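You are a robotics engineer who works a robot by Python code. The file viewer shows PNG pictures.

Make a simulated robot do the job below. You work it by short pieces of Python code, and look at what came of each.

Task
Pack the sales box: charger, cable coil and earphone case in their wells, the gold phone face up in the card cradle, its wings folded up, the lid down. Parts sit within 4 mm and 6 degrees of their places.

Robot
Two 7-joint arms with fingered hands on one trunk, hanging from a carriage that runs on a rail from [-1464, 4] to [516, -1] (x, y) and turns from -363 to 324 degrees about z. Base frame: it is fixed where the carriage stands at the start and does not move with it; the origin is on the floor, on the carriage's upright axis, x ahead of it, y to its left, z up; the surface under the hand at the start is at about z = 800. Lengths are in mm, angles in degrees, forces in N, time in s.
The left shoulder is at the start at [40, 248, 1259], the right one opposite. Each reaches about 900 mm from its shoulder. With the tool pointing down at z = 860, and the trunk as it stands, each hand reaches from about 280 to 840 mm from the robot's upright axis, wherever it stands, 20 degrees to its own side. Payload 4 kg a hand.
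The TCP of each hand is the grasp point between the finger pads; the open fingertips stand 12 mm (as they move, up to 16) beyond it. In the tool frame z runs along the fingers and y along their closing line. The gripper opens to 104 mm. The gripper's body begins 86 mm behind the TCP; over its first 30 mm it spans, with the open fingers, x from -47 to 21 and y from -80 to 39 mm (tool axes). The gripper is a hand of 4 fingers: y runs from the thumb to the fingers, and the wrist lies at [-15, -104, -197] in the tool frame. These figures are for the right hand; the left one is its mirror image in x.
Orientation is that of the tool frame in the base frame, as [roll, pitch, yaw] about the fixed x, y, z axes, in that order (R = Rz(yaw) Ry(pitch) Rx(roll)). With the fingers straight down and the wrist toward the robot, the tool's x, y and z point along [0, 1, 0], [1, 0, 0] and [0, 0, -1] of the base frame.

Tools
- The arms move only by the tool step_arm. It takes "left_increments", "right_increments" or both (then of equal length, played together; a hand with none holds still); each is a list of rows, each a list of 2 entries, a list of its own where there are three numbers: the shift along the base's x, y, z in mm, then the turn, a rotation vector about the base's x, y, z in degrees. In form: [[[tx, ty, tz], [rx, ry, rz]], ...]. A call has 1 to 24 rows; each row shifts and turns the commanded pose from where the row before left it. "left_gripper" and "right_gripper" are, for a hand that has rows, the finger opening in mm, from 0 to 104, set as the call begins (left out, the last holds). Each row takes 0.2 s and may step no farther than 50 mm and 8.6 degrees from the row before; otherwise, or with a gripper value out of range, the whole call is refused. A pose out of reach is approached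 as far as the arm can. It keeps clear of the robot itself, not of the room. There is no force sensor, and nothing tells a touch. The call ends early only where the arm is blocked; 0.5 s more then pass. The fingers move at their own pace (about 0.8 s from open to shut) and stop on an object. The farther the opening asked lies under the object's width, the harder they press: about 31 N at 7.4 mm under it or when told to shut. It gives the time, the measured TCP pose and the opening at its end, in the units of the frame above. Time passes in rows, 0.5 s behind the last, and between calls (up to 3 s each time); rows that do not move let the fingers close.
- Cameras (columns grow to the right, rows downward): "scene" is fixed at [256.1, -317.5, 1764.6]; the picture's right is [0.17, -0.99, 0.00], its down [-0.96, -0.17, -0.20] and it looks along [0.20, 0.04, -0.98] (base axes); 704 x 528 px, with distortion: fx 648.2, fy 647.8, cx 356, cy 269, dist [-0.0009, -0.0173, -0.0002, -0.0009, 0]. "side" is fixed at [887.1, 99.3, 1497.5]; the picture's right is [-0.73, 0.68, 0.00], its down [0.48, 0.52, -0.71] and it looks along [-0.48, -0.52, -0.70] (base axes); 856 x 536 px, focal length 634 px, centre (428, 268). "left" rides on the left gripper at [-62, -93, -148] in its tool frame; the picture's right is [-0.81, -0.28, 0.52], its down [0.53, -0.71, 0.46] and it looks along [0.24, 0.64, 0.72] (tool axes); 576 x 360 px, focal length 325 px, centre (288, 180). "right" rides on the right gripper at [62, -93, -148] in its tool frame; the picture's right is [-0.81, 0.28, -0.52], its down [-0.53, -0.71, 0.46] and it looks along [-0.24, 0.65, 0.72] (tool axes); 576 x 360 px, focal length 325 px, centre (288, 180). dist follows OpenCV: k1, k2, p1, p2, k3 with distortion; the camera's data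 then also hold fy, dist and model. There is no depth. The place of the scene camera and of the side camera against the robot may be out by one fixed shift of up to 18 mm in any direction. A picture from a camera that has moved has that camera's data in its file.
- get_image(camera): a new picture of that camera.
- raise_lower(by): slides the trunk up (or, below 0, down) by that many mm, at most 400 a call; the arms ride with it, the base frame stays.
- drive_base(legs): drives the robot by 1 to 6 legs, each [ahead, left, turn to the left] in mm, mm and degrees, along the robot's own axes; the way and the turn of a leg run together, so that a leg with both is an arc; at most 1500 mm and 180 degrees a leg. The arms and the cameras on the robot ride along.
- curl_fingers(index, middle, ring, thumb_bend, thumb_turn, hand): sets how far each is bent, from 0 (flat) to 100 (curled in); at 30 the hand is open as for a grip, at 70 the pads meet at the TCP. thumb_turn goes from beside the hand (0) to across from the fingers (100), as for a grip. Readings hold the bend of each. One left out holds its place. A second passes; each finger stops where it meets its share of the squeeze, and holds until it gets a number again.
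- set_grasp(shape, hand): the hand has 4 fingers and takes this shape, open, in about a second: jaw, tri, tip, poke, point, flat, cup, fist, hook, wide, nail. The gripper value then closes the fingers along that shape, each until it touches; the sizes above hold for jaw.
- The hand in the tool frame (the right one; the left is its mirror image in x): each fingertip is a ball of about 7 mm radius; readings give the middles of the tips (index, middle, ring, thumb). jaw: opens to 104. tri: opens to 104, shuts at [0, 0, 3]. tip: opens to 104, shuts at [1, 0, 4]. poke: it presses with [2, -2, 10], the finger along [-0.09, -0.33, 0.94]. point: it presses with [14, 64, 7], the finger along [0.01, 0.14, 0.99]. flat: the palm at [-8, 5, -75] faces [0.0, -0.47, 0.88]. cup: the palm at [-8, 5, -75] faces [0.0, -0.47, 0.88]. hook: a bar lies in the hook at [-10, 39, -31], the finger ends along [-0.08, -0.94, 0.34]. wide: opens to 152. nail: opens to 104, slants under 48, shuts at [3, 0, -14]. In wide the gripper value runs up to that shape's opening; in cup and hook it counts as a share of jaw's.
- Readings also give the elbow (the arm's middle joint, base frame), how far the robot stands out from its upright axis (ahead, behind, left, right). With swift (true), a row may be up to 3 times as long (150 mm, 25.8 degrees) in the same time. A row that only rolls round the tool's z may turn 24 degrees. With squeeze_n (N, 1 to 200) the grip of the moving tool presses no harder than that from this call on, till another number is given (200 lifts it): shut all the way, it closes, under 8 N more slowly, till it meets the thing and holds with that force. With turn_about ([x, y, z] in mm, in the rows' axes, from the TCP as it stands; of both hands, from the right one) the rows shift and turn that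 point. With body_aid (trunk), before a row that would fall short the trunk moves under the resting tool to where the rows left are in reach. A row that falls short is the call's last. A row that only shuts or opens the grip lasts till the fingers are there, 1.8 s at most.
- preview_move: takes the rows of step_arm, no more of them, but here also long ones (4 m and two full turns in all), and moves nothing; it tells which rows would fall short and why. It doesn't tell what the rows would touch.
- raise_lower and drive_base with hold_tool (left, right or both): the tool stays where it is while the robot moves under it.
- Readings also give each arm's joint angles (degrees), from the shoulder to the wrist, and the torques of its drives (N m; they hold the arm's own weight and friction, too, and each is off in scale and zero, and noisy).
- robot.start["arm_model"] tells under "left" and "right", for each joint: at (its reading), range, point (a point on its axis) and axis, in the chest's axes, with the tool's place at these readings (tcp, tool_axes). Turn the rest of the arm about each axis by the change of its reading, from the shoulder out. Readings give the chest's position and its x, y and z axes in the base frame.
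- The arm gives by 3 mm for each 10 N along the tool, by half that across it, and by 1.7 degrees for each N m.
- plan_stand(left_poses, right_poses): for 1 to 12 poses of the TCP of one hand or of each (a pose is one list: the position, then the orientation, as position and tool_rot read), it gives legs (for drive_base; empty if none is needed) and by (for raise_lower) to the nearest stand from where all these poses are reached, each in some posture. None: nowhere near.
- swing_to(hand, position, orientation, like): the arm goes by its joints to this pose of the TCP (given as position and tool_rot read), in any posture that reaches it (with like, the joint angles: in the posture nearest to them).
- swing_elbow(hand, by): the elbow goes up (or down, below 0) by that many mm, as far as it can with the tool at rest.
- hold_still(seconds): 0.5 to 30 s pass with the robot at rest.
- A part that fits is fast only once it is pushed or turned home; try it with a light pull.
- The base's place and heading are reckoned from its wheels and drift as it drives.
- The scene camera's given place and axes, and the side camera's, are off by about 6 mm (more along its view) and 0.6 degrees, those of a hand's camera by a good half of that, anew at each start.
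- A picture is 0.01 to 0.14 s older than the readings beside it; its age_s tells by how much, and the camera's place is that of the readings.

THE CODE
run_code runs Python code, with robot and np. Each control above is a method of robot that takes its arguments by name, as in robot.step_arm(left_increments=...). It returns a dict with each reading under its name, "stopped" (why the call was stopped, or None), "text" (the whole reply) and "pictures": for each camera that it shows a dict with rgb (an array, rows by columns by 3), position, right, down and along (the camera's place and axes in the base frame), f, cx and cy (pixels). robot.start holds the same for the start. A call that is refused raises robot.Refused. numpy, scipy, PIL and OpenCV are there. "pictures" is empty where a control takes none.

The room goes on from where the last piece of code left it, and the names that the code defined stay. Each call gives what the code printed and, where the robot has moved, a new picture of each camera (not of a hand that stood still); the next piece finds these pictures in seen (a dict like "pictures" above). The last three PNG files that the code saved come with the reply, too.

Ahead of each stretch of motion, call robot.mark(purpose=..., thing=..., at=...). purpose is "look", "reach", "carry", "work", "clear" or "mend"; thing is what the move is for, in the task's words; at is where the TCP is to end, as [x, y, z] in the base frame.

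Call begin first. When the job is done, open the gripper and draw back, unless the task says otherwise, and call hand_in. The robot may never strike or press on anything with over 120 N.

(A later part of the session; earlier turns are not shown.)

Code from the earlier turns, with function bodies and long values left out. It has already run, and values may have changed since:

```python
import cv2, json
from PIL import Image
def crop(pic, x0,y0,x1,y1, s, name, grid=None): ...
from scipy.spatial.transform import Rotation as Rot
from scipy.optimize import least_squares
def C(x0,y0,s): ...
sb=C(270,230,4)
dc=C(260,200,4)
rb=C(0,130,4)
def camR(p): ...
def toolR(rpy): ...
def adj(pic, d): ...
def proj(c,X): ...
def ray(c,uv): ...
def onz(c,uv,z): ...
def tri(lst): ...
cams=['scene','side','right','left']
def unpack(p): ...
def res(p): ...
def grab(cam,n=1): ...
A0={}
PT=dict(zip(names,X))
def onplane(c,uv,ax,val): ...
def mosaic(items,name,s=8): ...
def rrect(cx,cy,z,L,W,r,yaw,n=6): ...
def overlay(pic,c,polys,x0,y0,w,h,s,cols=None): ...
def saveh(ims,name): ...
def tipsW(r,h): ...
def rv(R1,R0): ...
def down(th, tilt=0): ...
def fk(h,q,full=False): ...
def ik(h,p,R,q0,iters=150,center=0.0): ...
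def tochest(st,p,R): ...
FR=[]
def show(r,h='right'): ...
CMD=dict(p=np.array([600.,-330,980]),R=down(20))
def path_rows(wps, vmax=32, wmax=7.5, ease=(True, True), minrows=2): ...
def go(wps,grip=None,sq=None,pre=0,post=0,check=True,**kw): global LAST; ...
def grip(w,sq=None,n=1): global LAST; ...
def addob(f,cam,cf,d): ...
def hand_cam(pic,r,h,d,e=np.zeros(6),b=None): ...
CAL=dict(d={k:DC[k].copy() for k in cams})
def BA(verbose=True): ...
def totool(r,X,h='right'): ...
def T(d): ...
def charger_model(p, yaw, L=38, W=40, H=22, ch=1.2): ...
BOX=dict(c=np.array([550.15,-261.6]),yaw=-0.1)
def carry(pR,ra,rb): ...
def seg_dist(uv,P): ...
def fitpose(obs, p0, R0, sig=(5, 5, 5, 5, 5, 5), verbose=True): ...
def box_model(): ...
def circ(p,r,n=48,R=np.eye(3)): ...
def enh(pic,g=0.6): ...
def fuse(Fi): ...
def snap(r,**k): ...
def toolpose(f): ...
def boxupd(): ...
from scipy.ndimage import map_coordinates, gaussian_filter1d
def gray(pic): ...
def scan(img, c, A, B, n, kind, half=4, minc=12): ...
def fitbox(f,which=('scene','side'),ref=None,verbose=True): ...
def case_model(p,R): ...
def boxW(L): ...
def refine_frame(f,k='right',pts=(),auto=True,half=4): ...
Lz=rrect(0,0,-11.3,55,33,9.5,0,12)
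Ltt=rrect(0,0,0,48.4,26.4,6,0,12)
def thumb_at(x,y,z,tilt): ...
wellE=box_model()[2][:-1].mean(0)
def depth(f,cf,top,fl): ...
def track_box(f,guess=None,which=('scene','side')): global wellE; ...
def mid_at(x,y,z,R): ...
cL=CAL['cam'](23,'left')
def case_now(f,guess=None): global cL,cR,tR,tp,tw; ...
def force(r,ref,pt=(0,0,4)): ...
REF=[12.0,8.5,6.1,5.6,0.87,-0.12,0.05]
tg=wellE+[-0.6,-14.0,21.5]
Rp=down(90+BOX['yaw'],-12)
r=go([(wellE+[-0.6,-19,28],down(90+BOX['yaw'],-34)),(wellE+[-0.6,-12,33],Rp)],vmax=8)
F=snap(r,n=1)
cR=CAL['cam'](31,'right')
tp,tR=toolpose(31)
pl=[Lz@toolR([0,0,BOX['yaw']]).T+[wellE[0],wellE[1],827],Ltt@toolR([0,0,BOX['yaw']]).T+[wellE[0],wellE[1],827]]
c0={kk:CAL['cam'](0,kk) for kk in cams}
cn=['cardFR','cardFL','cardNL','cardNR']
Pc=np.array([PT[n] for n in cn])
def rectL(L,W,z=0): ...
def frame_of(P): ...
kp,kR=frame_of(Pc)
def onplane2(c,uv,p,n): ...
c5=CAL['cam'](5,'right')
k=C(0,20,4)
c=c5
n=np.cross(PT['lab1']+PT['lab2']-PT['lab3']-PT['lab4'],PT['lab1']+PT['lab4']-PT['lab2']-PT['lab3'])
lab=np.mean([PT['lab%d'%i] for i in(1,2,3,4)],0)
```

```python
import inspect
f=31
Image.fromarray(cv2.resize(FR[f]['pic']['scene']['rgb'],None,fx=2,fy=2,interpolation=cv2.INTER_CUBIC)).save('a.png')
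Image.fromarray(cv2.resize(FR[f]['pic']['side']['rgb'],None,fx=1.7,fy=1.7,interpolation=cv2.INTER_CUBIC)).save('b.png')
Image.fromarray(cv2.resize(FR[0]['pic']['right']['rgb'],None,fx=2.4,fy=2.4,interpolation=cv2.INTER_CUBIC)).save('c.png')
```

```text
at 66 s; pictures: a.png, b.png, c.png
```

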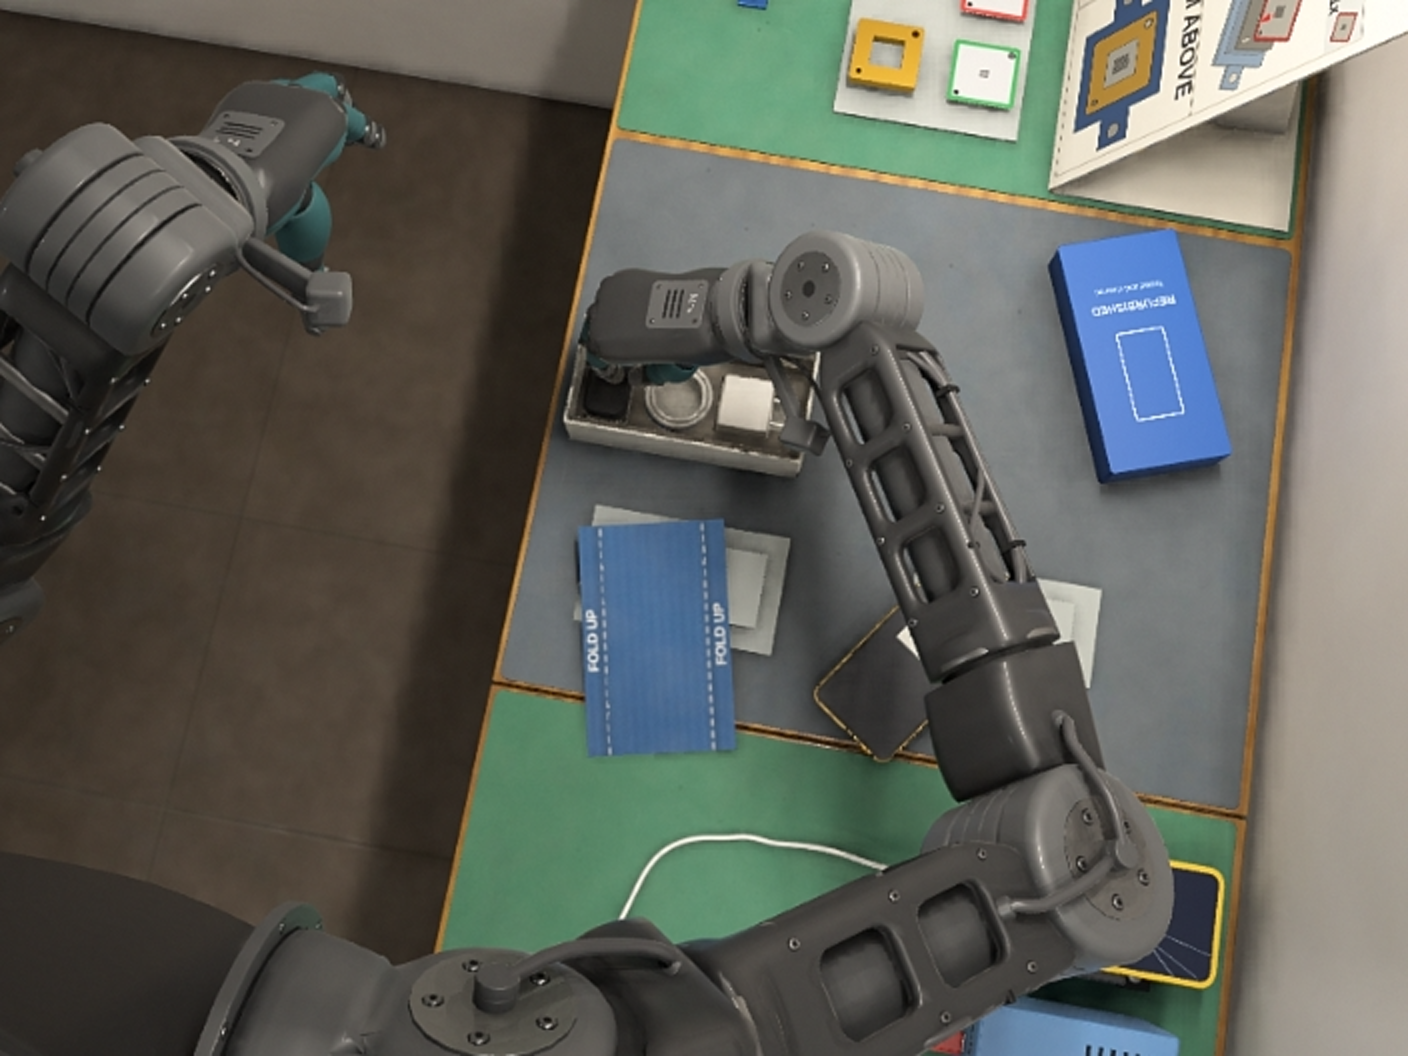

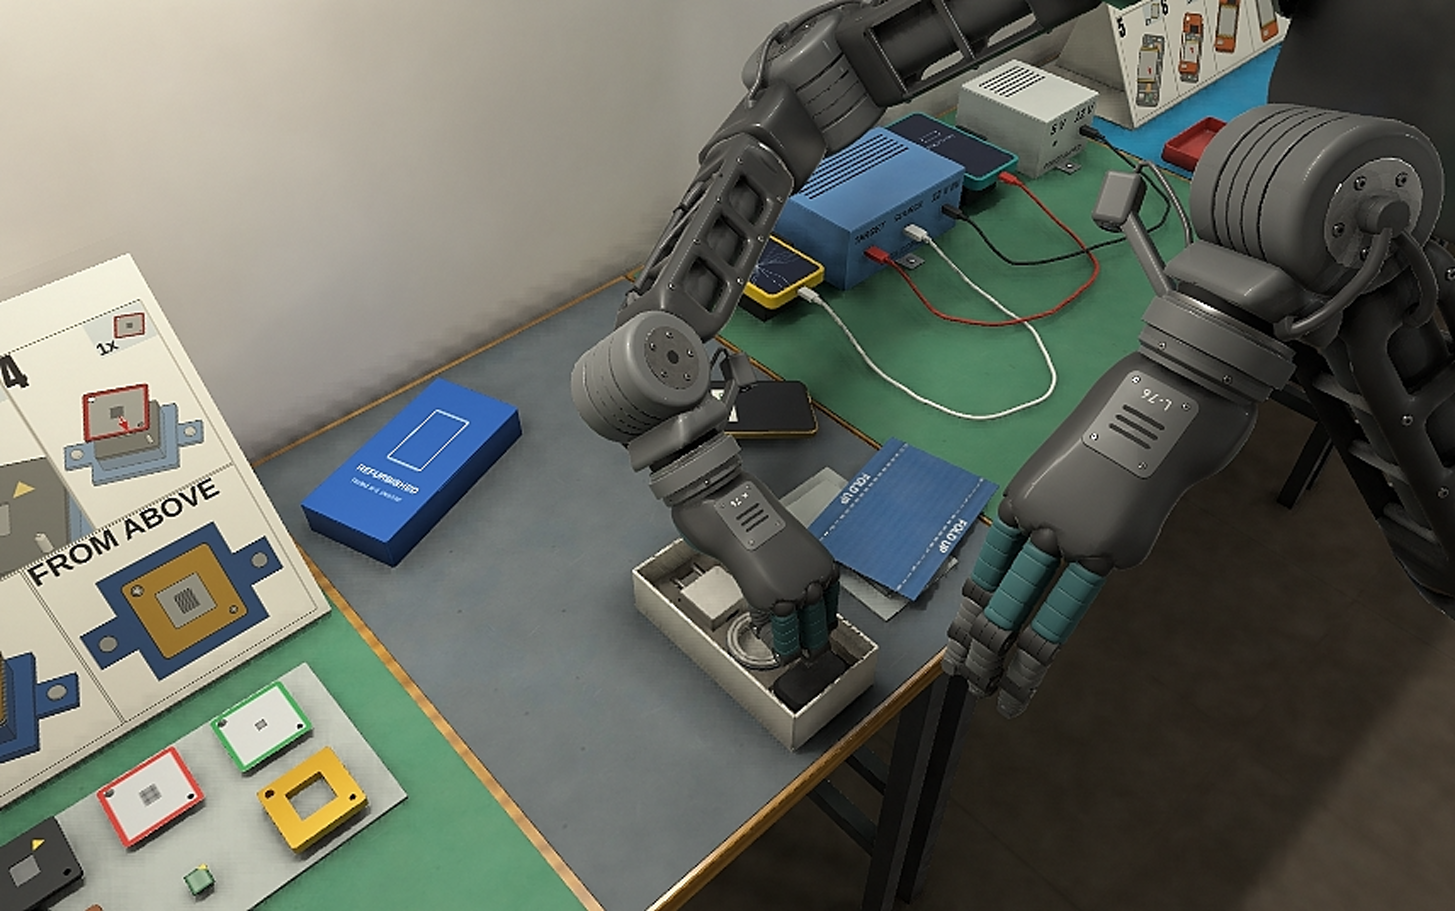

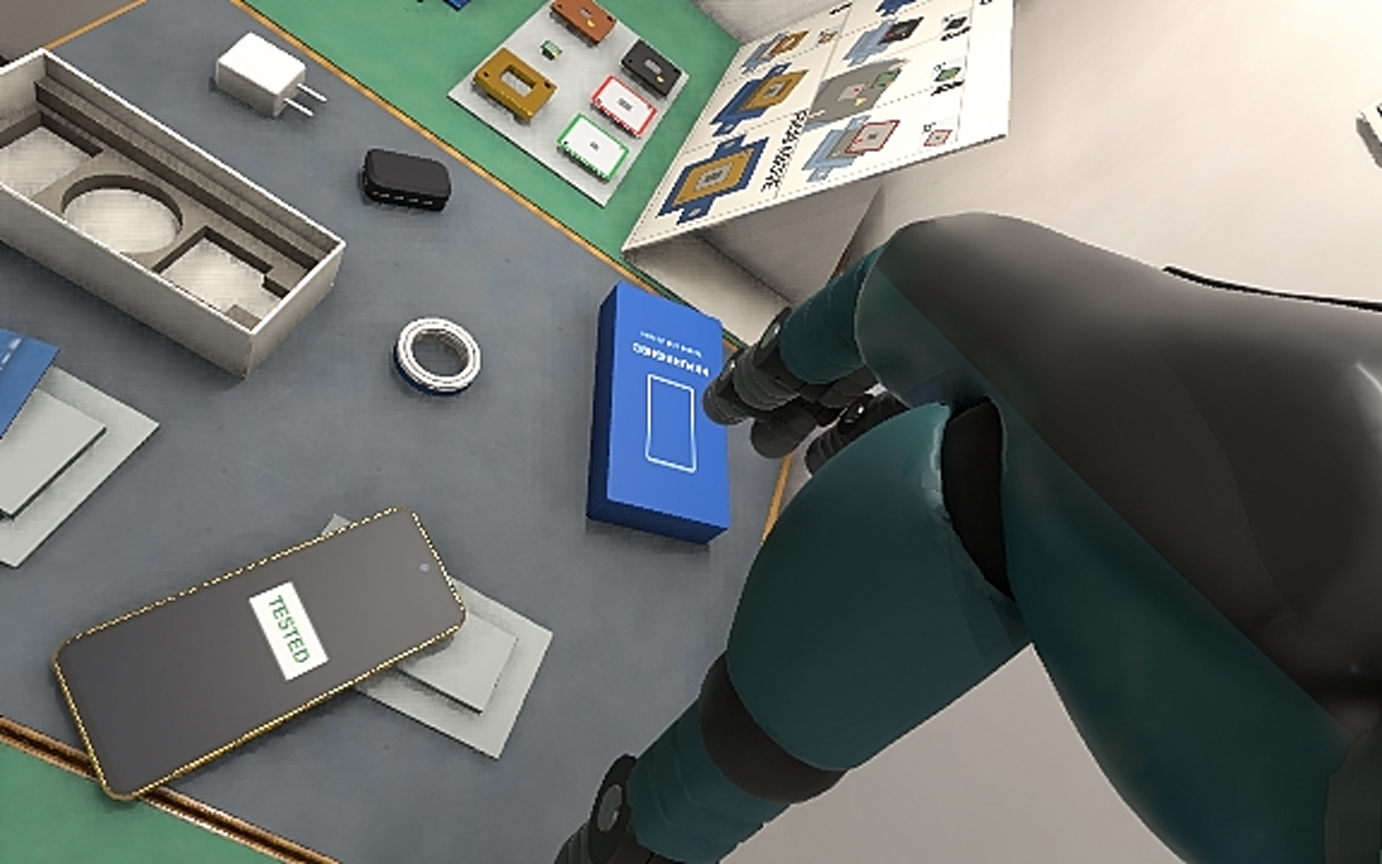

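```python
print(kp,Rot.from_matrix(kR).as_euler('xyz',degrees=True))
Rg=Rot.from_rotvec(np.radians(-2.0)*np.array([-np.sin(np.radians(13.1)),np.cos(np.radians(13.1)),0])).as_matrix()@down(103.1,1.1)
print(Rg.round(3))
pg=kp+kR@[-8,0,0]; pre=np.array([pg[0],pg[1],862.])
robot.mark(purpose='reach',thing='card cradle',at=[float(pg[0]),float(pg[1]),812.0])
r=go([(np.array([549,-199,888.]),down(90,-10)),(np.array([470,-225,897.]),down(96,-5)),(pre,Rg)])
r=robot.set_grasp(shape='wide',hand='right'); LAST=r; show(r)
F=snap(r)
Image.fromarray(cv2.resize(F['pic']['right']['rgb'],None,fx=2.4,fy=2.4,interpolation=cv2.INTER_CUBIC)).save('c.png')
```

```text
[ 368.6 -251.   808.9] [-1.3 -5.9 13.1]
[[-1.  -0.2  0. ]
 [-0.2  1.  -0. ]
 [-0.  -0.  -1. ]]
rows 10 cmd [ 360.8 -252.8  862. ] err [ 1.1 -0.3  0.4] [-0.07, -0.12, 0.1]
t 68.1 stopped None pos [361.9, -253.1, 862.4] rot [-178.8, 2.1, -166.8] open 0.7 bend [67.0, 93.0, 95.0, 70.0, 100.0]
  tips [[0.9, 7.4, 3.4], [-8.5, -4.1, -46.7], [-24.7, -6.9, -54.6], [-0.3, -8.5, 4.2]] q [7.5, 84.6, -43.4, 130.0, 98.3, -49.7, -75.8] elb [159.1, -570.0, 1210.8] chest [91.0, 0.4, 1259.5] [87.9, 0.5, -0.2]
  tq [6.97, 10.36, 5.92, 3.41, 0.39, 0.08, 0.1]
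t 69.0 stopped None pos [362.0, -253.1, 862.5] rot [-178.8, 2.2, -166.8] open 147.3 bend [16.0, 17.0, 17.0, 0.0, 100.0]
  tips [[5.0, 80.2, -13.5], [-11.4, 81.9, -11.8], [-28.8, 78.6, -13.4], [-2.3, -80.4, -11.8]] q [7.6, 84.5, -43.3, 129.9, 98.3, -49.9, -75.8] elb [158.1, -567.7, 1207.2] chest [91.0, 0.4, 1259.5] [87.9, 0.5, -0.2]
  tq [6.62, 10.94, 5.89, 3.86, 0.53, 0.25, 0.02]
frame 32
at 69 s; pictures: scene, right, side, c.png
```

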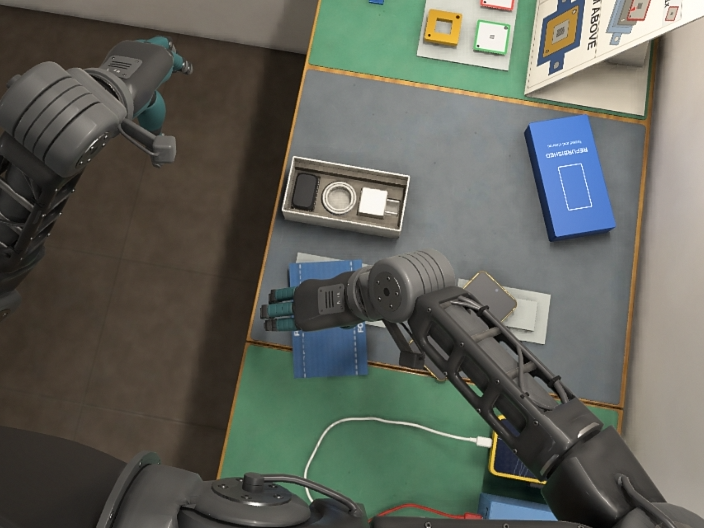

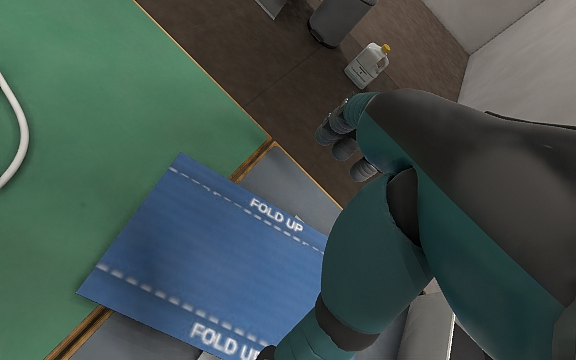

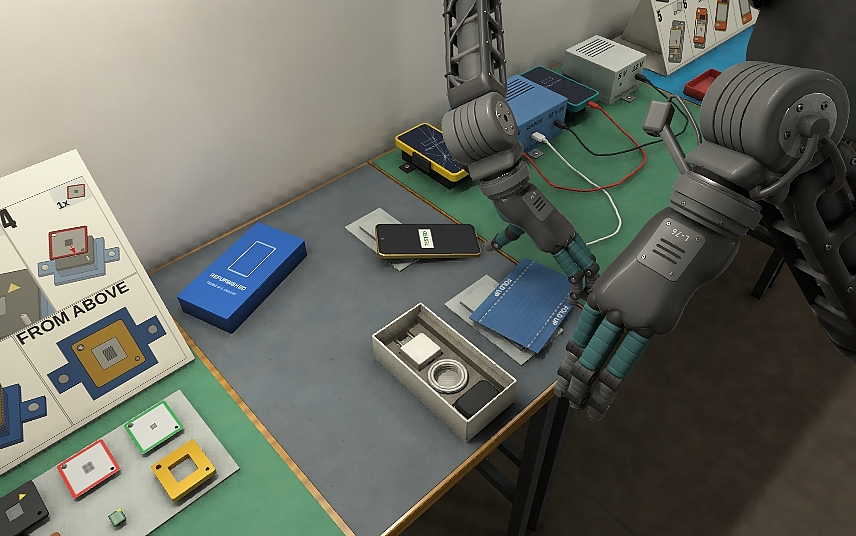

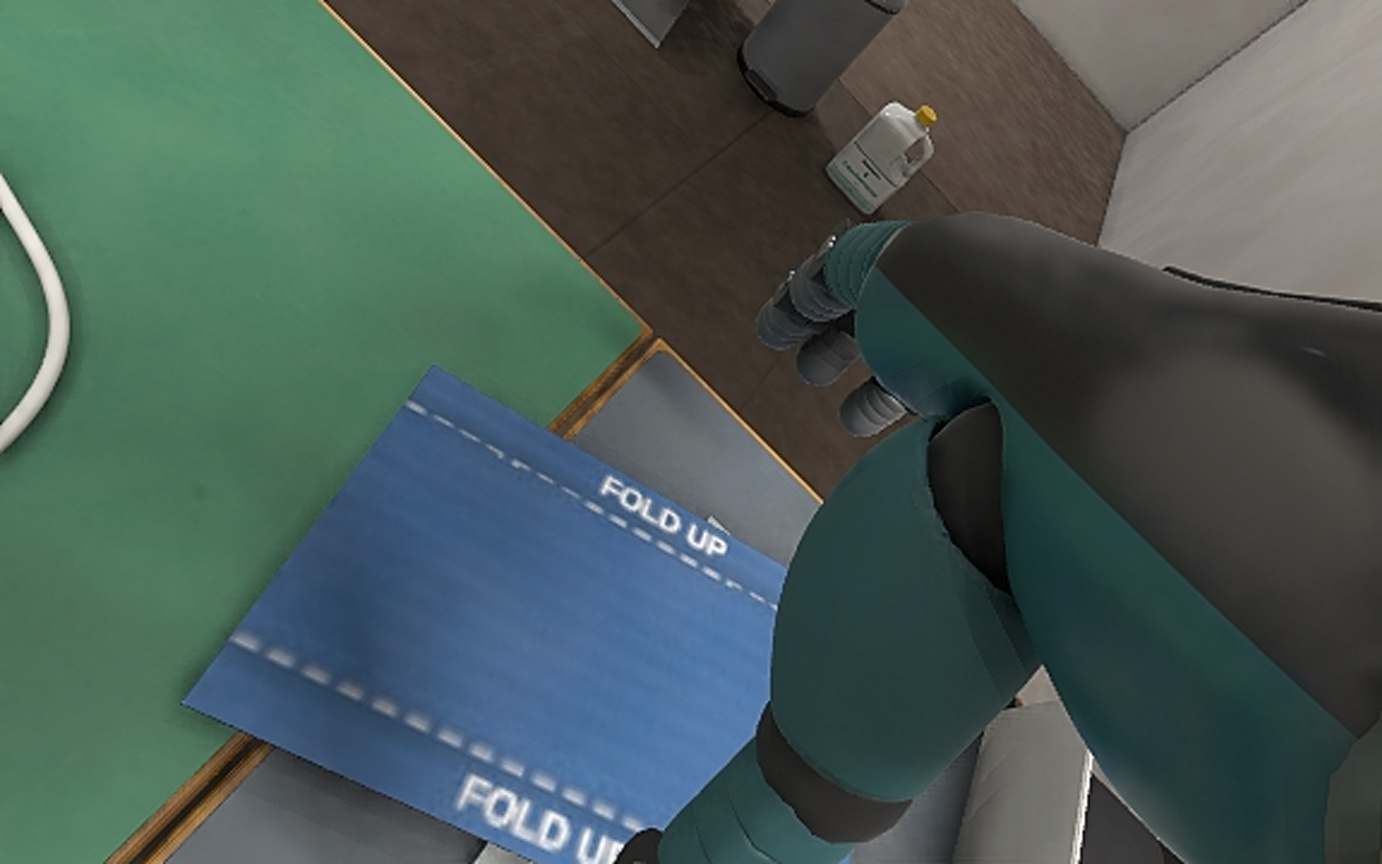

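```python
f=32
track_box(f)
print(BOX)
KL=rectL(169,107,0.5)
def cardW(p,R): 
    return [KL@R.T+p, np.array([[-84.5,38,.5],[84.5,38,.5]])@R.T+p, np.array([[-84.5,-38,.5],[84.5,-38,.5]])@R.T+p]
print(KL)
im=overlay(FR[f]['pic']['right'],CAL['cam'](f,'right'),cardW(kp,kR),60,130,300,230,5)
Image.fromarray(im).save('a.png')
saveh([overlay(FR[f]['pic']['side'],CAL['cam'](f,'side'),[],360,290,170,160,5),overlay(FR[f]['pic']['scene'],CAL['cam'](f,'scene'),[],272,145,150,105,6)],'b.png')
saveh([overlay(FR[f]['pic']['side'],CAL['cam'](f,'side'),cardW(kp,kR),440,245,150,130,6),overlay(FR[f]['pic']['scene'],CAL['cam'](f,'scene'),cardW(kp,kR),275,245,120,140,6)],'c.png')
```

```text
pose [551.36, -245.63, 845.19] [0.0, -0.0, -0.09] sd [0.04, 0.06, 0.01, 0.01, 0.01, 0.05] rms 0.34
{'c': array([ 551.5, -245.6]), 'yaw': -0.06467110291528996, 'z': np.float64(845.192699648401)}
[[ 84.5 -53.5   0.5]
 [ 84.5  53.5   0.5]
 [-84.5  53.5   0.5]
 [-84.5 -53.5   0.5]
 [ 84.5 -53.5   0.5]]
at 69 s; pictures: a.png, b.png, c.png
```

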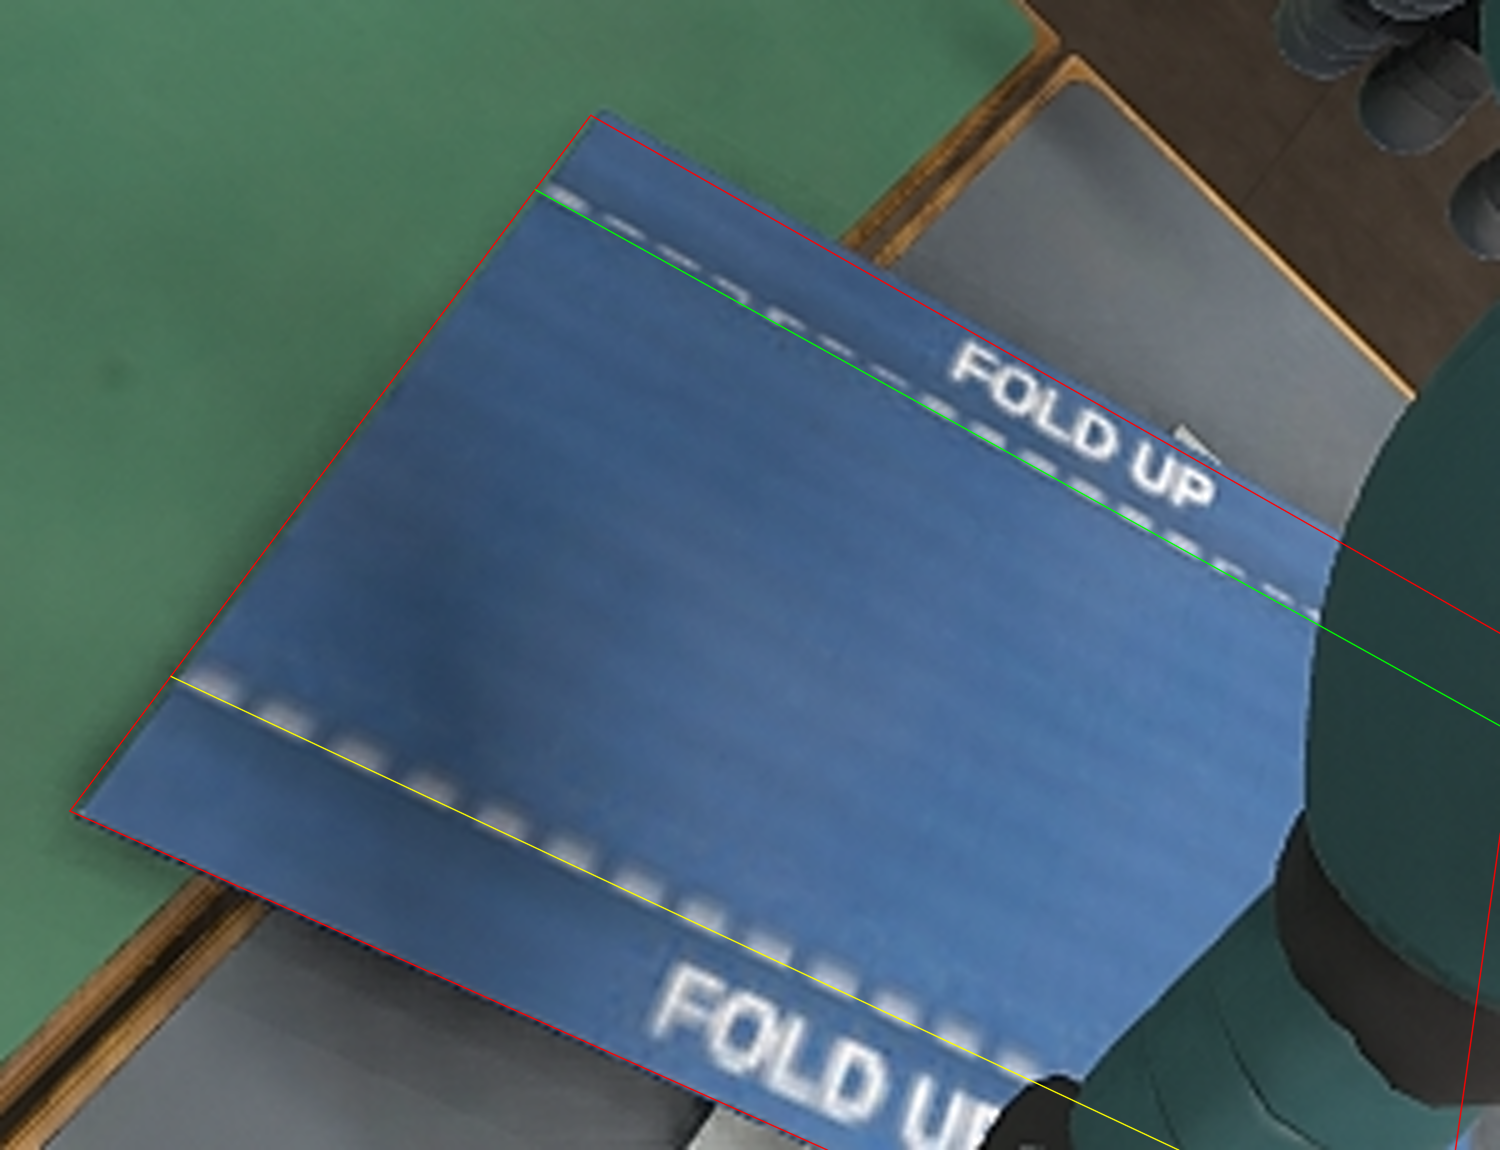

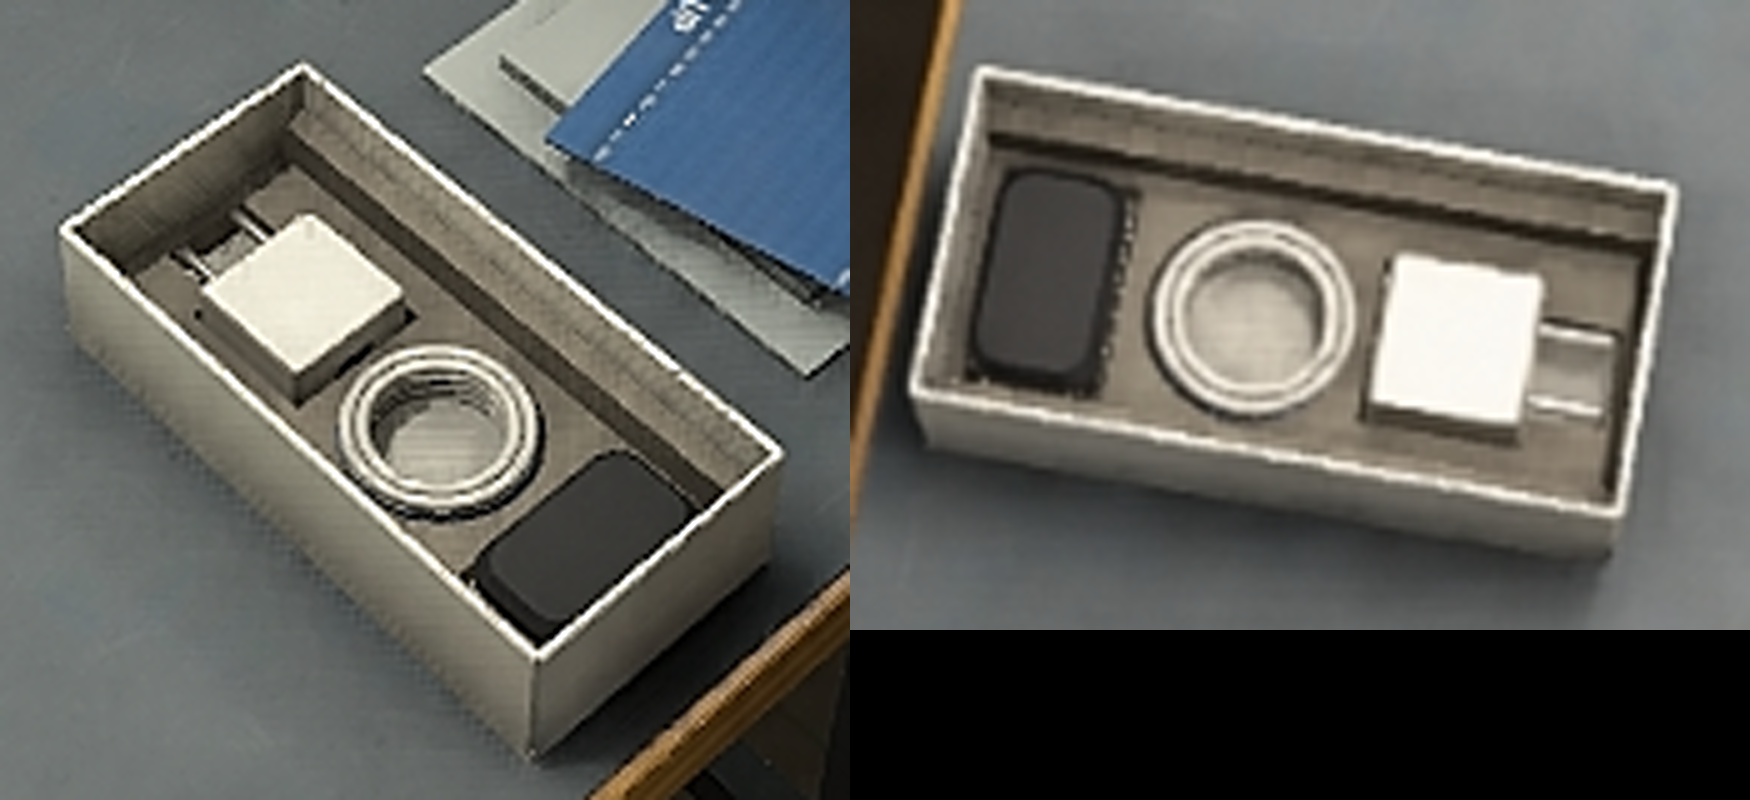

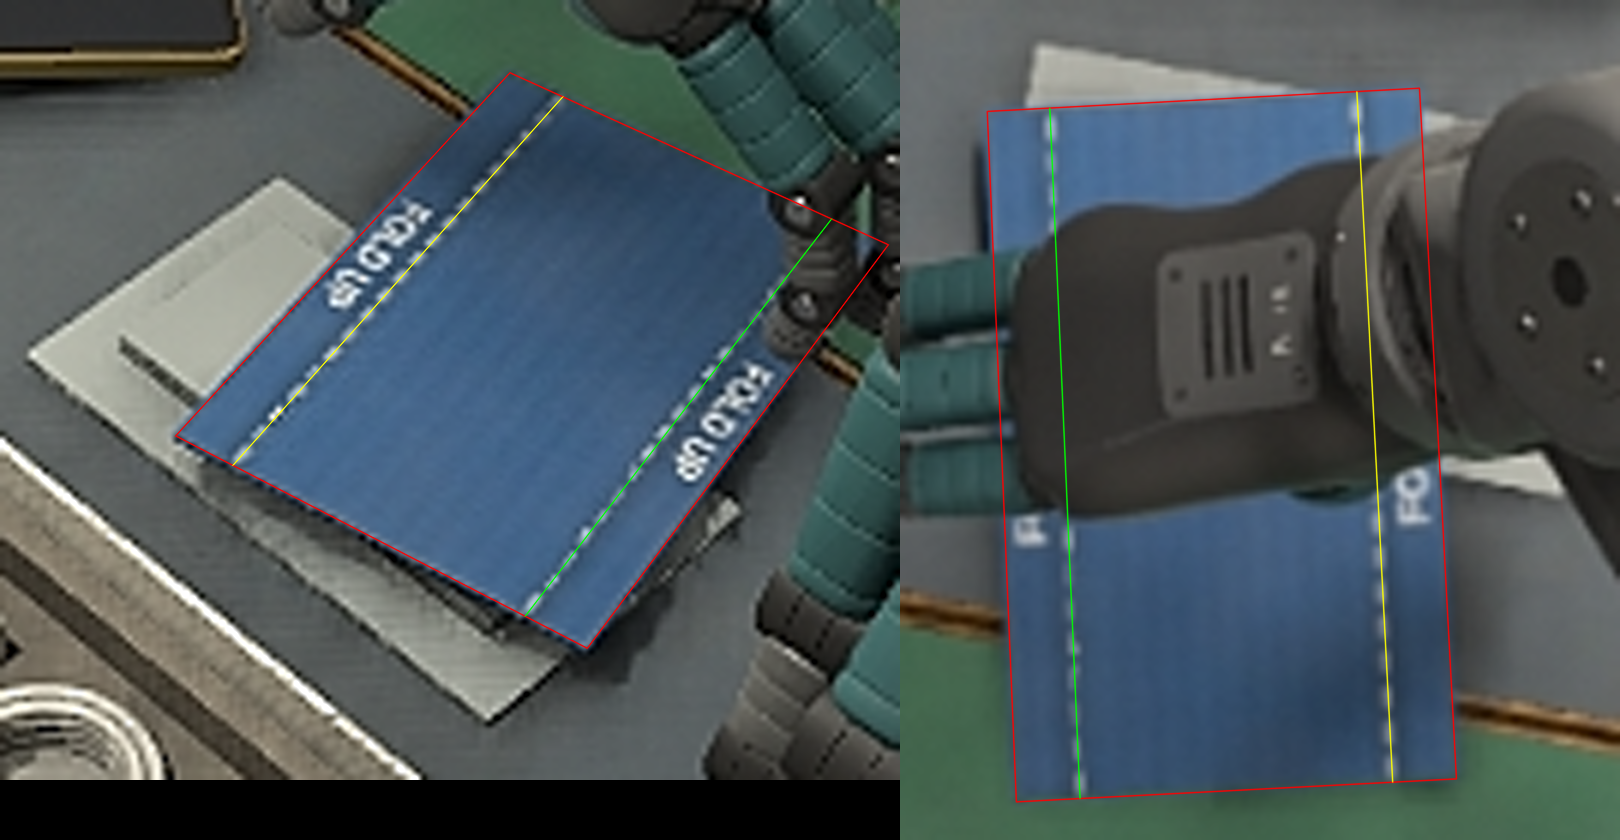

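```python
def isblue(v): return v[2]>1.35*v[0] and v[2]>1.15*v[1] and v[2]>55
def cscan(rgb,c,A,B,n,inside,half=3,test=isblue,minc=10):
    out=[]; I=rgb.astype(float)
    for t in np.linspace(0,1,n):
        X=A+(B-A)*t; u=proj(c,[X,X+(B-A)*1e-3,X+inside*0.5]); d=u[1]-u[0]; d/=np.linalg.norm(d); nn=np.array([-d[1],d[0]])
        if nn@(u[2]-u[0])>0: nn=-nn
        u=u[0]; s=np.arange(-half-3,half+3.01,0.1); pts=u+s[:,None]*nn
        if pts.min()<3 or pts[:,0].max()>I.shape[1]-3 or pts[:,1].max()>I.shape[0]-3: continue
        pr=np.stack([np.mean([map_coordinates(I[...,k],[pts[:,1]+j*d[1]-.5,pts[:,0]+j*d[0]-.5],order=1) for j in(-1.5,-.5,.5,1.5)],0) for k in range(3)],1)
        g=np.linalg.norm(gaussian_filter1d(pr,6,order=1,axis=0),axis=1)*20
        m=np.abs(s)<=half; i=np.where(m)[0][g[m].argmax()]
        if g[i]>minc and abs(s[i])<half-.15 and test(pr[max(i-25,0)]) and not test(pr[min(i+25,len(s)-1)]): out.append((X,u+s[i]*nn))
    return out
KD=dict(L=169.,W=107.,c=38.)
def cardsegs(D,a1=0,a2=0):
    L,W,c=D['L']/2,D['W']/2,D['c']; w=W-c
    e1=np.array([0,c+w*np.cos(np.radians(a1)),w*np.sin(np.radians(a1))]); e2=np.array([0,-c-w*np.cos(np.radians(a2)),w*np.sin(np.radians(a2))]); X=np.array([L,0,0]); Y=np.array([0,c,0])
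    return dict(e1=(e1-X,e1+X),e2=(e2-X,e2+X),F=(X-Y,X+Y),N=(-X-Y,-X+Y),c1=(Y-X,Y+X),c2=(-Y-X,-Y+X))
INS=dict(e1=[0,-1,0],e2=[0,1,0],F=[-1,0,0],N=[1,0,0])
def fitcard(views,p0,R0,a0=(0,0),free=False,sig=(5,5,5,5,5,5),asig=3,half=3,iters=2,skip=()):
    p,R,a,D=p0,R0,np.array(a0,float),dict(KD)
    for it in range(iters):
        ob=[]; S=cardsegs(D,*a)
        for (f,k) in views:
            c=CAL['cam'](f,k); rgb=FR[f]['pic'][k]['rgb']; g=gray(FR[f]['pic'][k])
            for nm,(A,B) in S.items():
                if (k,nm) in skip: continue
                A=R@A+p; B=R@B+p; A,B=A*.97+B*.03,A*.03+B*.97
                if nm[0]=='c':
                    o=[]
                    for X,uv in scan(g,c,A,B,40,'ridge',half,14 if k!='right' else 6):
                        q=proj(c,[X+R@[0,-np.sign(S[nm][0][1])*7,0]])[0].astype(int)
                        if 0<=q[0]<rgb.shape[1] and 0<=q[1]<rgb.shape[0] and isblue(rgb[q[1],q[0]].astype(float)): o.append((X,uv))
                else: o=cscan(rgb,c,A,B,30 if nm[0]=='e' else 18,R@INS[nm],half)
                ob+=[((f,k),c,nm,uv) for X,uv in o]
        def un(x):
            Dn=dict(KD)
            if free: Dn=dict(L=KD['L']+x[8],W=KD['W']+x[9],c=KD['c']+x[10])
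            return p0+x[:3],Rot.from_rotvec(np.radians(x[3:6])).as_matrix()@R0,np.array(a0)+x[6:8],Dn
        def fn(x):
            p,R,a,D=un(x); S=cardsegs(D,*a); cache={}; r=[]
            for key,c,nm,uv in ob:
                if (key,nm) not in cache: cache[key,nm]=proj(c,np.array(S[nm])@R.T+p)
                U=cache[key,nm]; d=U[1]-U[0]; d=d/np.linalg.norm(d); e=uv-U[0]
                r.append((d[0]*e[1]-d[1]*e[0])/(1.0 if key[1] in('right','left') else .5))
            return np.r_[r,x[:6]/np.array(sig),x[6:8]/asig,x[8:]/5]
        s=least_squares(fn,np.zeros(11),loss='cauchy',f_scale=1.5); p,R,a,D=un(s.x)
    import collections
    d=collections.defaultdict(list)
    for o,rr in zip(ob,s.fun): d[(o[0],o[2])].append(rr)
    print('card',p.round(2).tolist(),Rot.from_matrix(R).as_euler('xyz',degrees=True).round(2).tolist(),'wings',a.round(1).tolist(),{k:round(float(v),2) for k,v in D.items()},'sd',np.sqrt(np.diag(np.linalg.inv(s.jac.T@s.jac))).round(2).tolist())
    print('  ',[(k[0][1],k[1],len(v),round(float(np.median(v)),1)) for k,v in d.items()])
    return p,R,a,D
r1=fitcard([(31,'scene'),(31,'side'),(32,'side')],kp,kR,free=True,asig=0.1)
r2=fitcard([(31,'scene'),(31,'side'),(32,'side'),(32,'right')],kp,kR,free=True,asig=0.1,half=4)
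r3=fitcard([(32,'right')],kp,kR,free=False,asig=0.1,half=4)
print(tipsW(LAST,'right'))
print([ (i,F['r']['right_shape'],F['r']['right_opening'],F['r']['right_fingertips']) for i,F in enumerate(FR) if F['r']['right_shape']=='jaw'][:12])
```

```text
card [368.91, -250.96, 809.63] [-1.42, -5.67, 13.08] wings [0.0, 0.0] {'L': 168.94, 'W': 107.83, 'c': 37.88} sd [0.11, 0.07, 0.15, 0.22, 0.13, 0.06, 0.1, 0.1, 0.28, 0.16, 0.06]
   [('scene', 'e1', 23, 0.0), ('scene', 'e2', 24, 0.2), ('scene', 'F', 16, -0.4), ('scene', 'N', 18, -0.1), ('scene', 'c1', 37, -0.2), ('scene', 'c2', 40, -0.2), ('side', 'e1', 23, 0.2), ('side', 'e2', 21, 0.2), ('side', 'F', 15, 0.2), ('side', 'N', 18, 0.2), ('side', 'c1', 40, 0.0), ('side', 'c2', 38, 0.0), ('side', 'e1', 14, 0.2), ('side', 'e2', 23, 0.2), ('side', 'F', 18, -0.0), ('side', 'N', 13, 0.2), ('side', 'c1', 31, 0.0), ('side', 'c2', 40, 0.0)]
card [369.14, -250.78, 810.15] [-0.92, -5.54, 13.03] wings [0.0, 0.0] {'L': 168.72, 'W': 107.9, 'c': 37.97} sd [0.11, 0.05, 0.12, 0.14, 0.11, 0.05, 0.1, 0.1, 0.25, 0.13, 0.05]
   [('scene', 'e1', 23, 0.2), ('scene', 'e2', 23, 0.2), ('scene', 'F', 14, -0.7), ('scene', 'N', 17, -0.8), ('scene', 'c1', 35, 0.2), ('scene', 'c2', 35, -0.2), ('side', 'e1', 22, -0.0), ('side', 'e2', 20, 0.2), ('side', 'F', 16, 0.2), ('side', 'N', 18, 0.4), ('side', 'c1', 40, -0.0), ('side', 'c2', 32, -0.2), ('side', 'e1', 13, -0.0), ('side', 'e2', 23, 0.2), ('side', 'F', 18, 0.1), ('side', 'N', 12, 0.2), ('side', 'c1', 32, -0.0), ('side', 'c2', 34, -0.2), ('right', 'e1', 17, -0.2), ('right', 'e2', 13, -0.3), ('right', 'N', 18, 0.1), ('right', 'c1', 31, -0.5), ('right', 'c2', 24, -0.0)]
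card [369.68, -251.25, 812.31] [-1.58, -5.11, 13.22] wings [0.0, -0.0] {'L': 169.0, 'W': 107.0, 'c': 38.0} sd [0.25, 0.48, 1.59, 1.01, 0.52, 0.23, 0.1, 0.1, 5.0, 5.0, 5.0]
   [('right', 'e1', 17, -0.2), ('right', 'e2', 13, 0.2), ('right', 'N', 18, 0.0), ('right', 'c1', 31, 0.1), ('right', 'c2', 26, -0.1)]
[[ 338.3 -176.   874.1]
 [ 354.  -170.6  873. ]
 [ 371.6 -169.9  875.3]
 [ 382.  -330.7  876.1]]
[(0, 'jaw', 103.5, [[6.6, 58.6, 3.4], [-10.2, 59.3, 4.1], [-27.8, 59.4, 0.1], [-0.2, -59.4, 1.9]])]
at 69 s; pictures: none, as the robot has not moved
```

```python
KD=dict(L=168.9,W=107.9,c=37.9)
kp,kR=r2[0]*.5+r1[0]*.5,r1[1]
pg=kp+kR@[-9.5,0,0]; pg[2]=811.8
robot.mark(purpose='reach',thing='card cradle',at=pg.round(1).tolist())
r=go([(pg,Rg)],grip=120,sq=2,vmax=18)
print(tipsW(r,'right'))
F=snap(r); f=len(FR)-1
T=tipsW(F['r'],'right'); print((T-kp)@kR)
Image.fromarray(overlay(F['pic']['right'],CAL['cam'](f,'right'),[np.array(s)@kR.T+kp for s in cardsegs(KD).values()],0,60,420,300,3)).save('a.png')
Image.fromarray(overlay(F['pic']['side'],CAL['cam'](f,'side'),[t[None] for t in T],440,245,170,130,7)).save('b.png')
```

```text
rows 5 cmd [ 359.8 -253.   811.8] err [-1.2 -0.3 -0.2] [0.05, -0.19, 0.1]
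t 70.5 stopped None pos [358.6, -253.3, 811.6] rot [-178.9, 2.2, -166.8] open 121.7 bend [27.0, 26.0, 25.0, 0.0, 99.0]
  tips [[6.2, 65.8, -1.5], [-11.0, 64.5, -1.0], [-26.9, 68.3, -3.8], [-0.2, -67.7, -2.3]] q [5.4, 78.1, -46.3, 123.7, 93.2, -48.9, -78.3] elb [161.3, -560.7, 1173.0] chest [91.0, 0.4, 1259.5] [87.9, 0.5, -0.2]
  tq [6.43, 11.1, 5.57, 4.53, 0.35, 0.22, 0.08]
[[ 337.5 -190.6  811.6]
 [ 354.6 -188.   811.8]
 [ 369.1 -180.6  815.1]
 [ 374.1 -319.1  815.2]]
frame 33
[[-16.7  65.8   3.9]
 [  0.5  64.5   2.3]
 [ 16.5  68.4   4.1]
 [ -9.8 -67.7   3.5]]
at 70 s; pictures: scene, right, side, a.png, b.png
```

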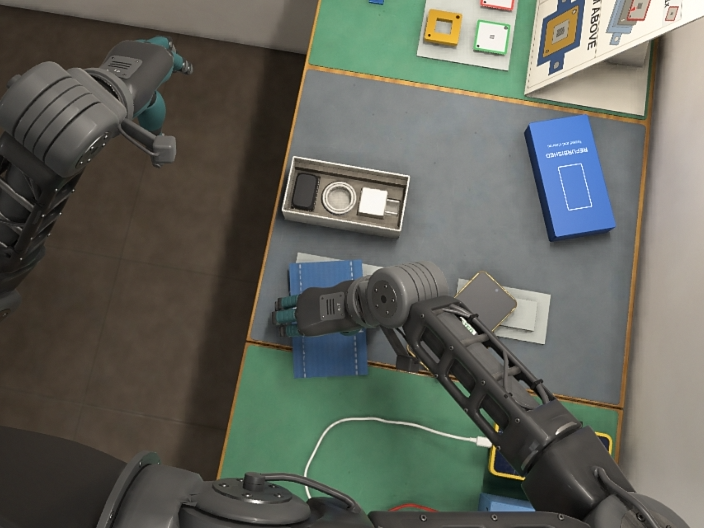

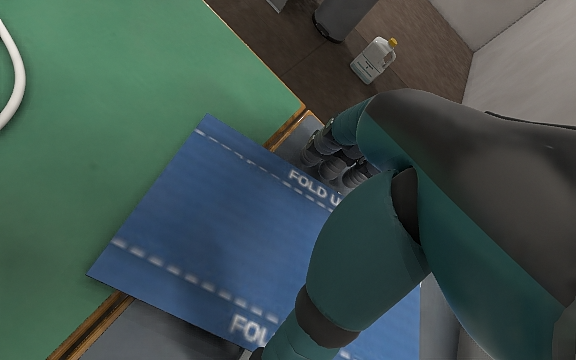

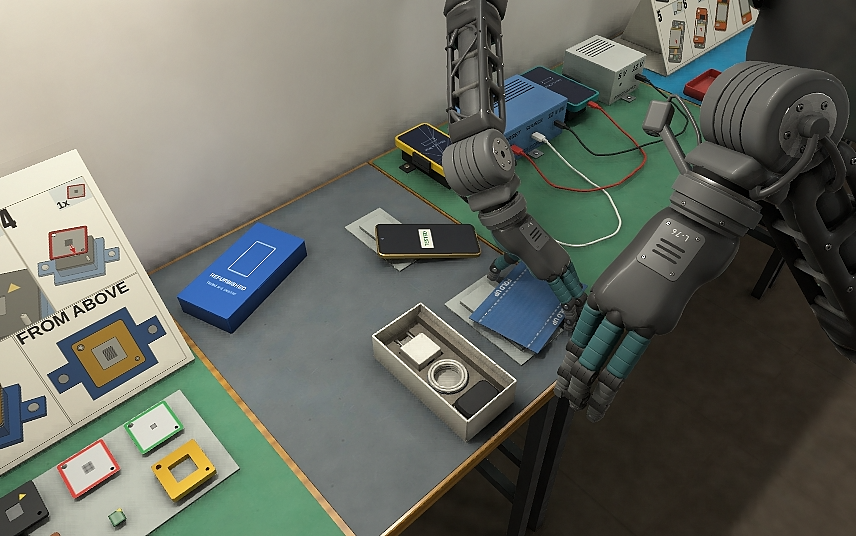

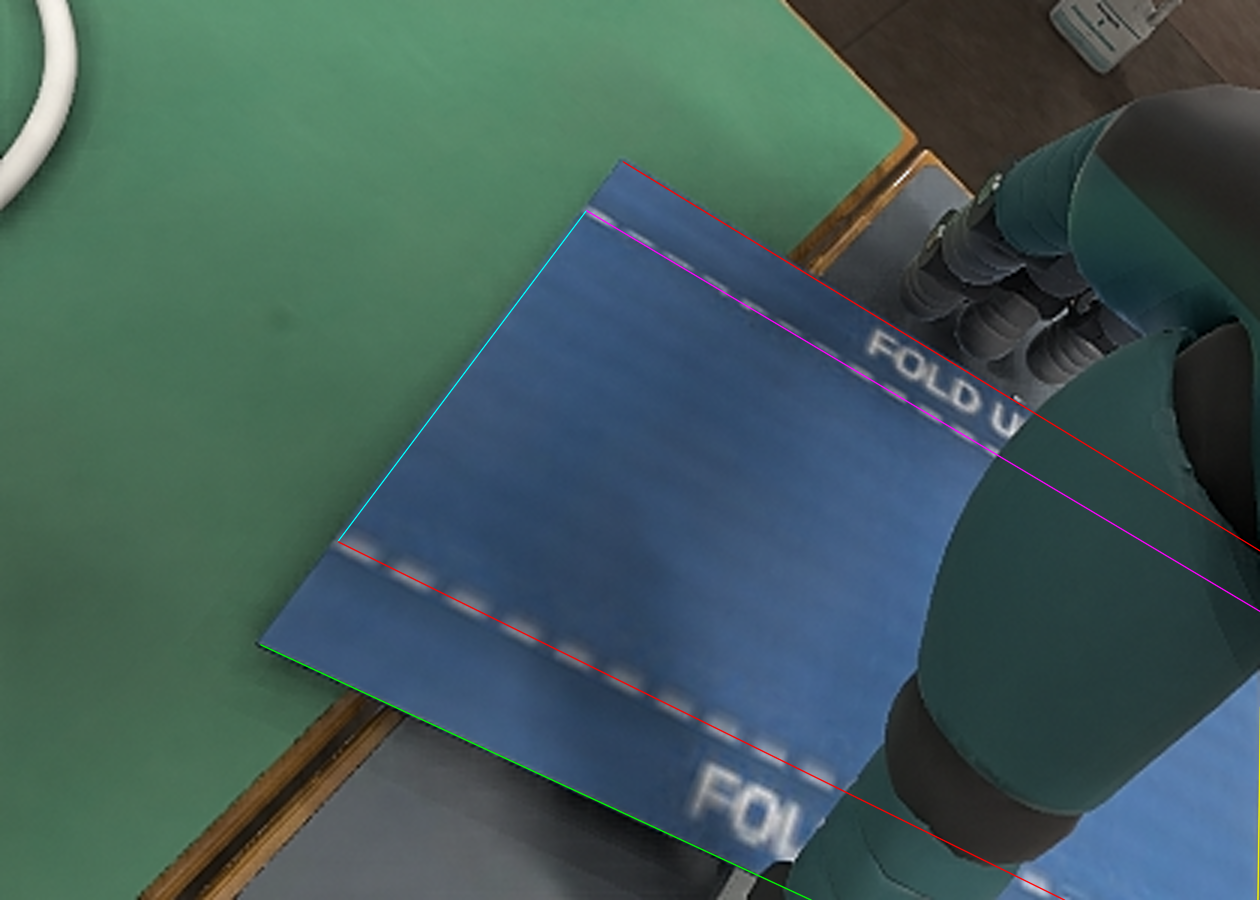

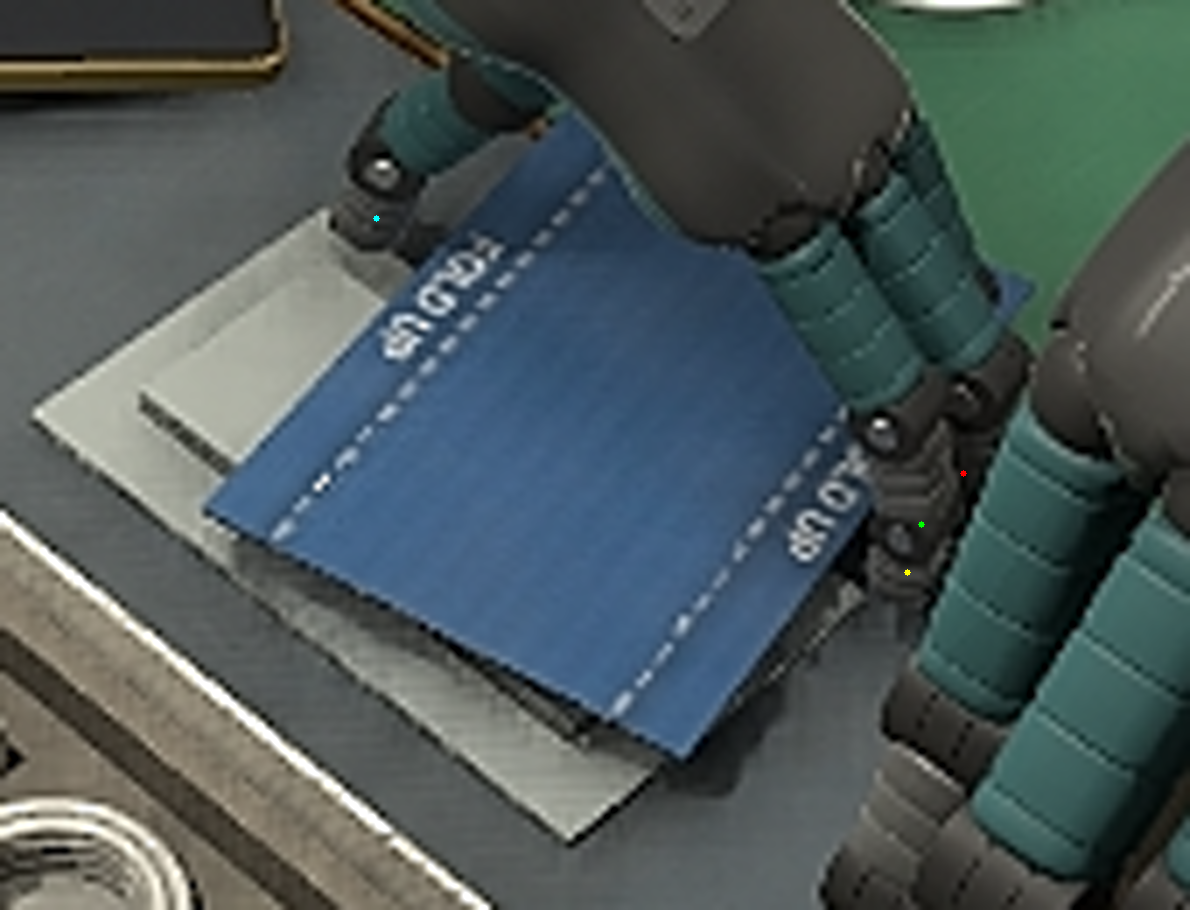

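```python
r=grip(99,sq=2)
F=snap(r); f=len(FR)-1
T=tipsW(F['r'],'right'); print((T-kp)@kR)
res=fitcard([(f,'scene'),(f,'side'),(f,'right')],kp,kR,half=5,iters=3,asig=10)
Image.fromarray(overlay(F['pic']['right'],CAL['cam'](f,'right'),[np.array(s)@kR.T+kp for s in cardsegs(KD).values()],0,60,420,300,3)).save('a.png')
Image.fromarray(overlay(F['pic']['side'],CAL['cam'](f,'side'),[t[None] for t in T],440,245,170,130,7)).save('b.png')
```

```text
t 71.6 stopped None pos [359.6, -253.1, 811.9] rot [-178.9, 2.2, -166.8] open 101.4 bend [31.0, 30.0, 31.0, 2.0, 97.0]
  tips [[5.9, 59.5, 3.0], [-11.6, 59.9, 3.2], [-27.8, 59.4, 0.2], [-0.2, -60.9, 0.9]] q [5.4, 78.2, -46.2, 123.9, 93.3, -48.9, -78.3] elb [157.6, -562.1, 1170.2] chest [91.0, 0.4, 1259.5] [87.9, 0.5, -0.2]
  tq [6.15, 11.59, 5.39, 3.4, 0.12, 0.19, -0.03]
  err [-0.2 -0.1  0.1]
frame 34
[[-15.9  59.5   0.6]
 [  1.5  60.   -0.7]
 [ 17.9  59.6   1.3]
 [ -9.3 -60.8   1.6]]
card [369.14, -251.94, 810.02] [-0.65, -5.87, 12.81] wings [-0.6, -0.3] {'L': 168.9, 'W': 107.9, 'c': 37.9} sd [0.09, 0.06, 0.16, 0.25, 0.13, 0.06, 1.23, 1.71, 5.0, 5.0, 5.0]
   [('scene', 'e1', 19, 0.0), ('scene', 'e2', 15, 0.0), ('scene', 'F', 15, -0.8), ('scene', 'N', 17, -0.4), ('scene', 'c1', 16, -0.0), ('scene', 'c2', 19, -0.2), ('side', 'e1', 13, -0.2), ('side', 'e2', 22, 0.2), ('side', 'F', 18, 0.5), ('side', 'c1', 24, -0.4), ('side', 'c2', 35, 0.0), ('right', 'e1', 14, -0.1), ('right', 'e2', 12, -0.1), ('right', 'F', 13, 0.9), ('right', 'N', 18, -0.2), ('right', 'c1', 21, -0.0), ('right', 'c2', 13, 0.6)]
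at 72 s; pictures: scene, right, side, a.png, b.png
```

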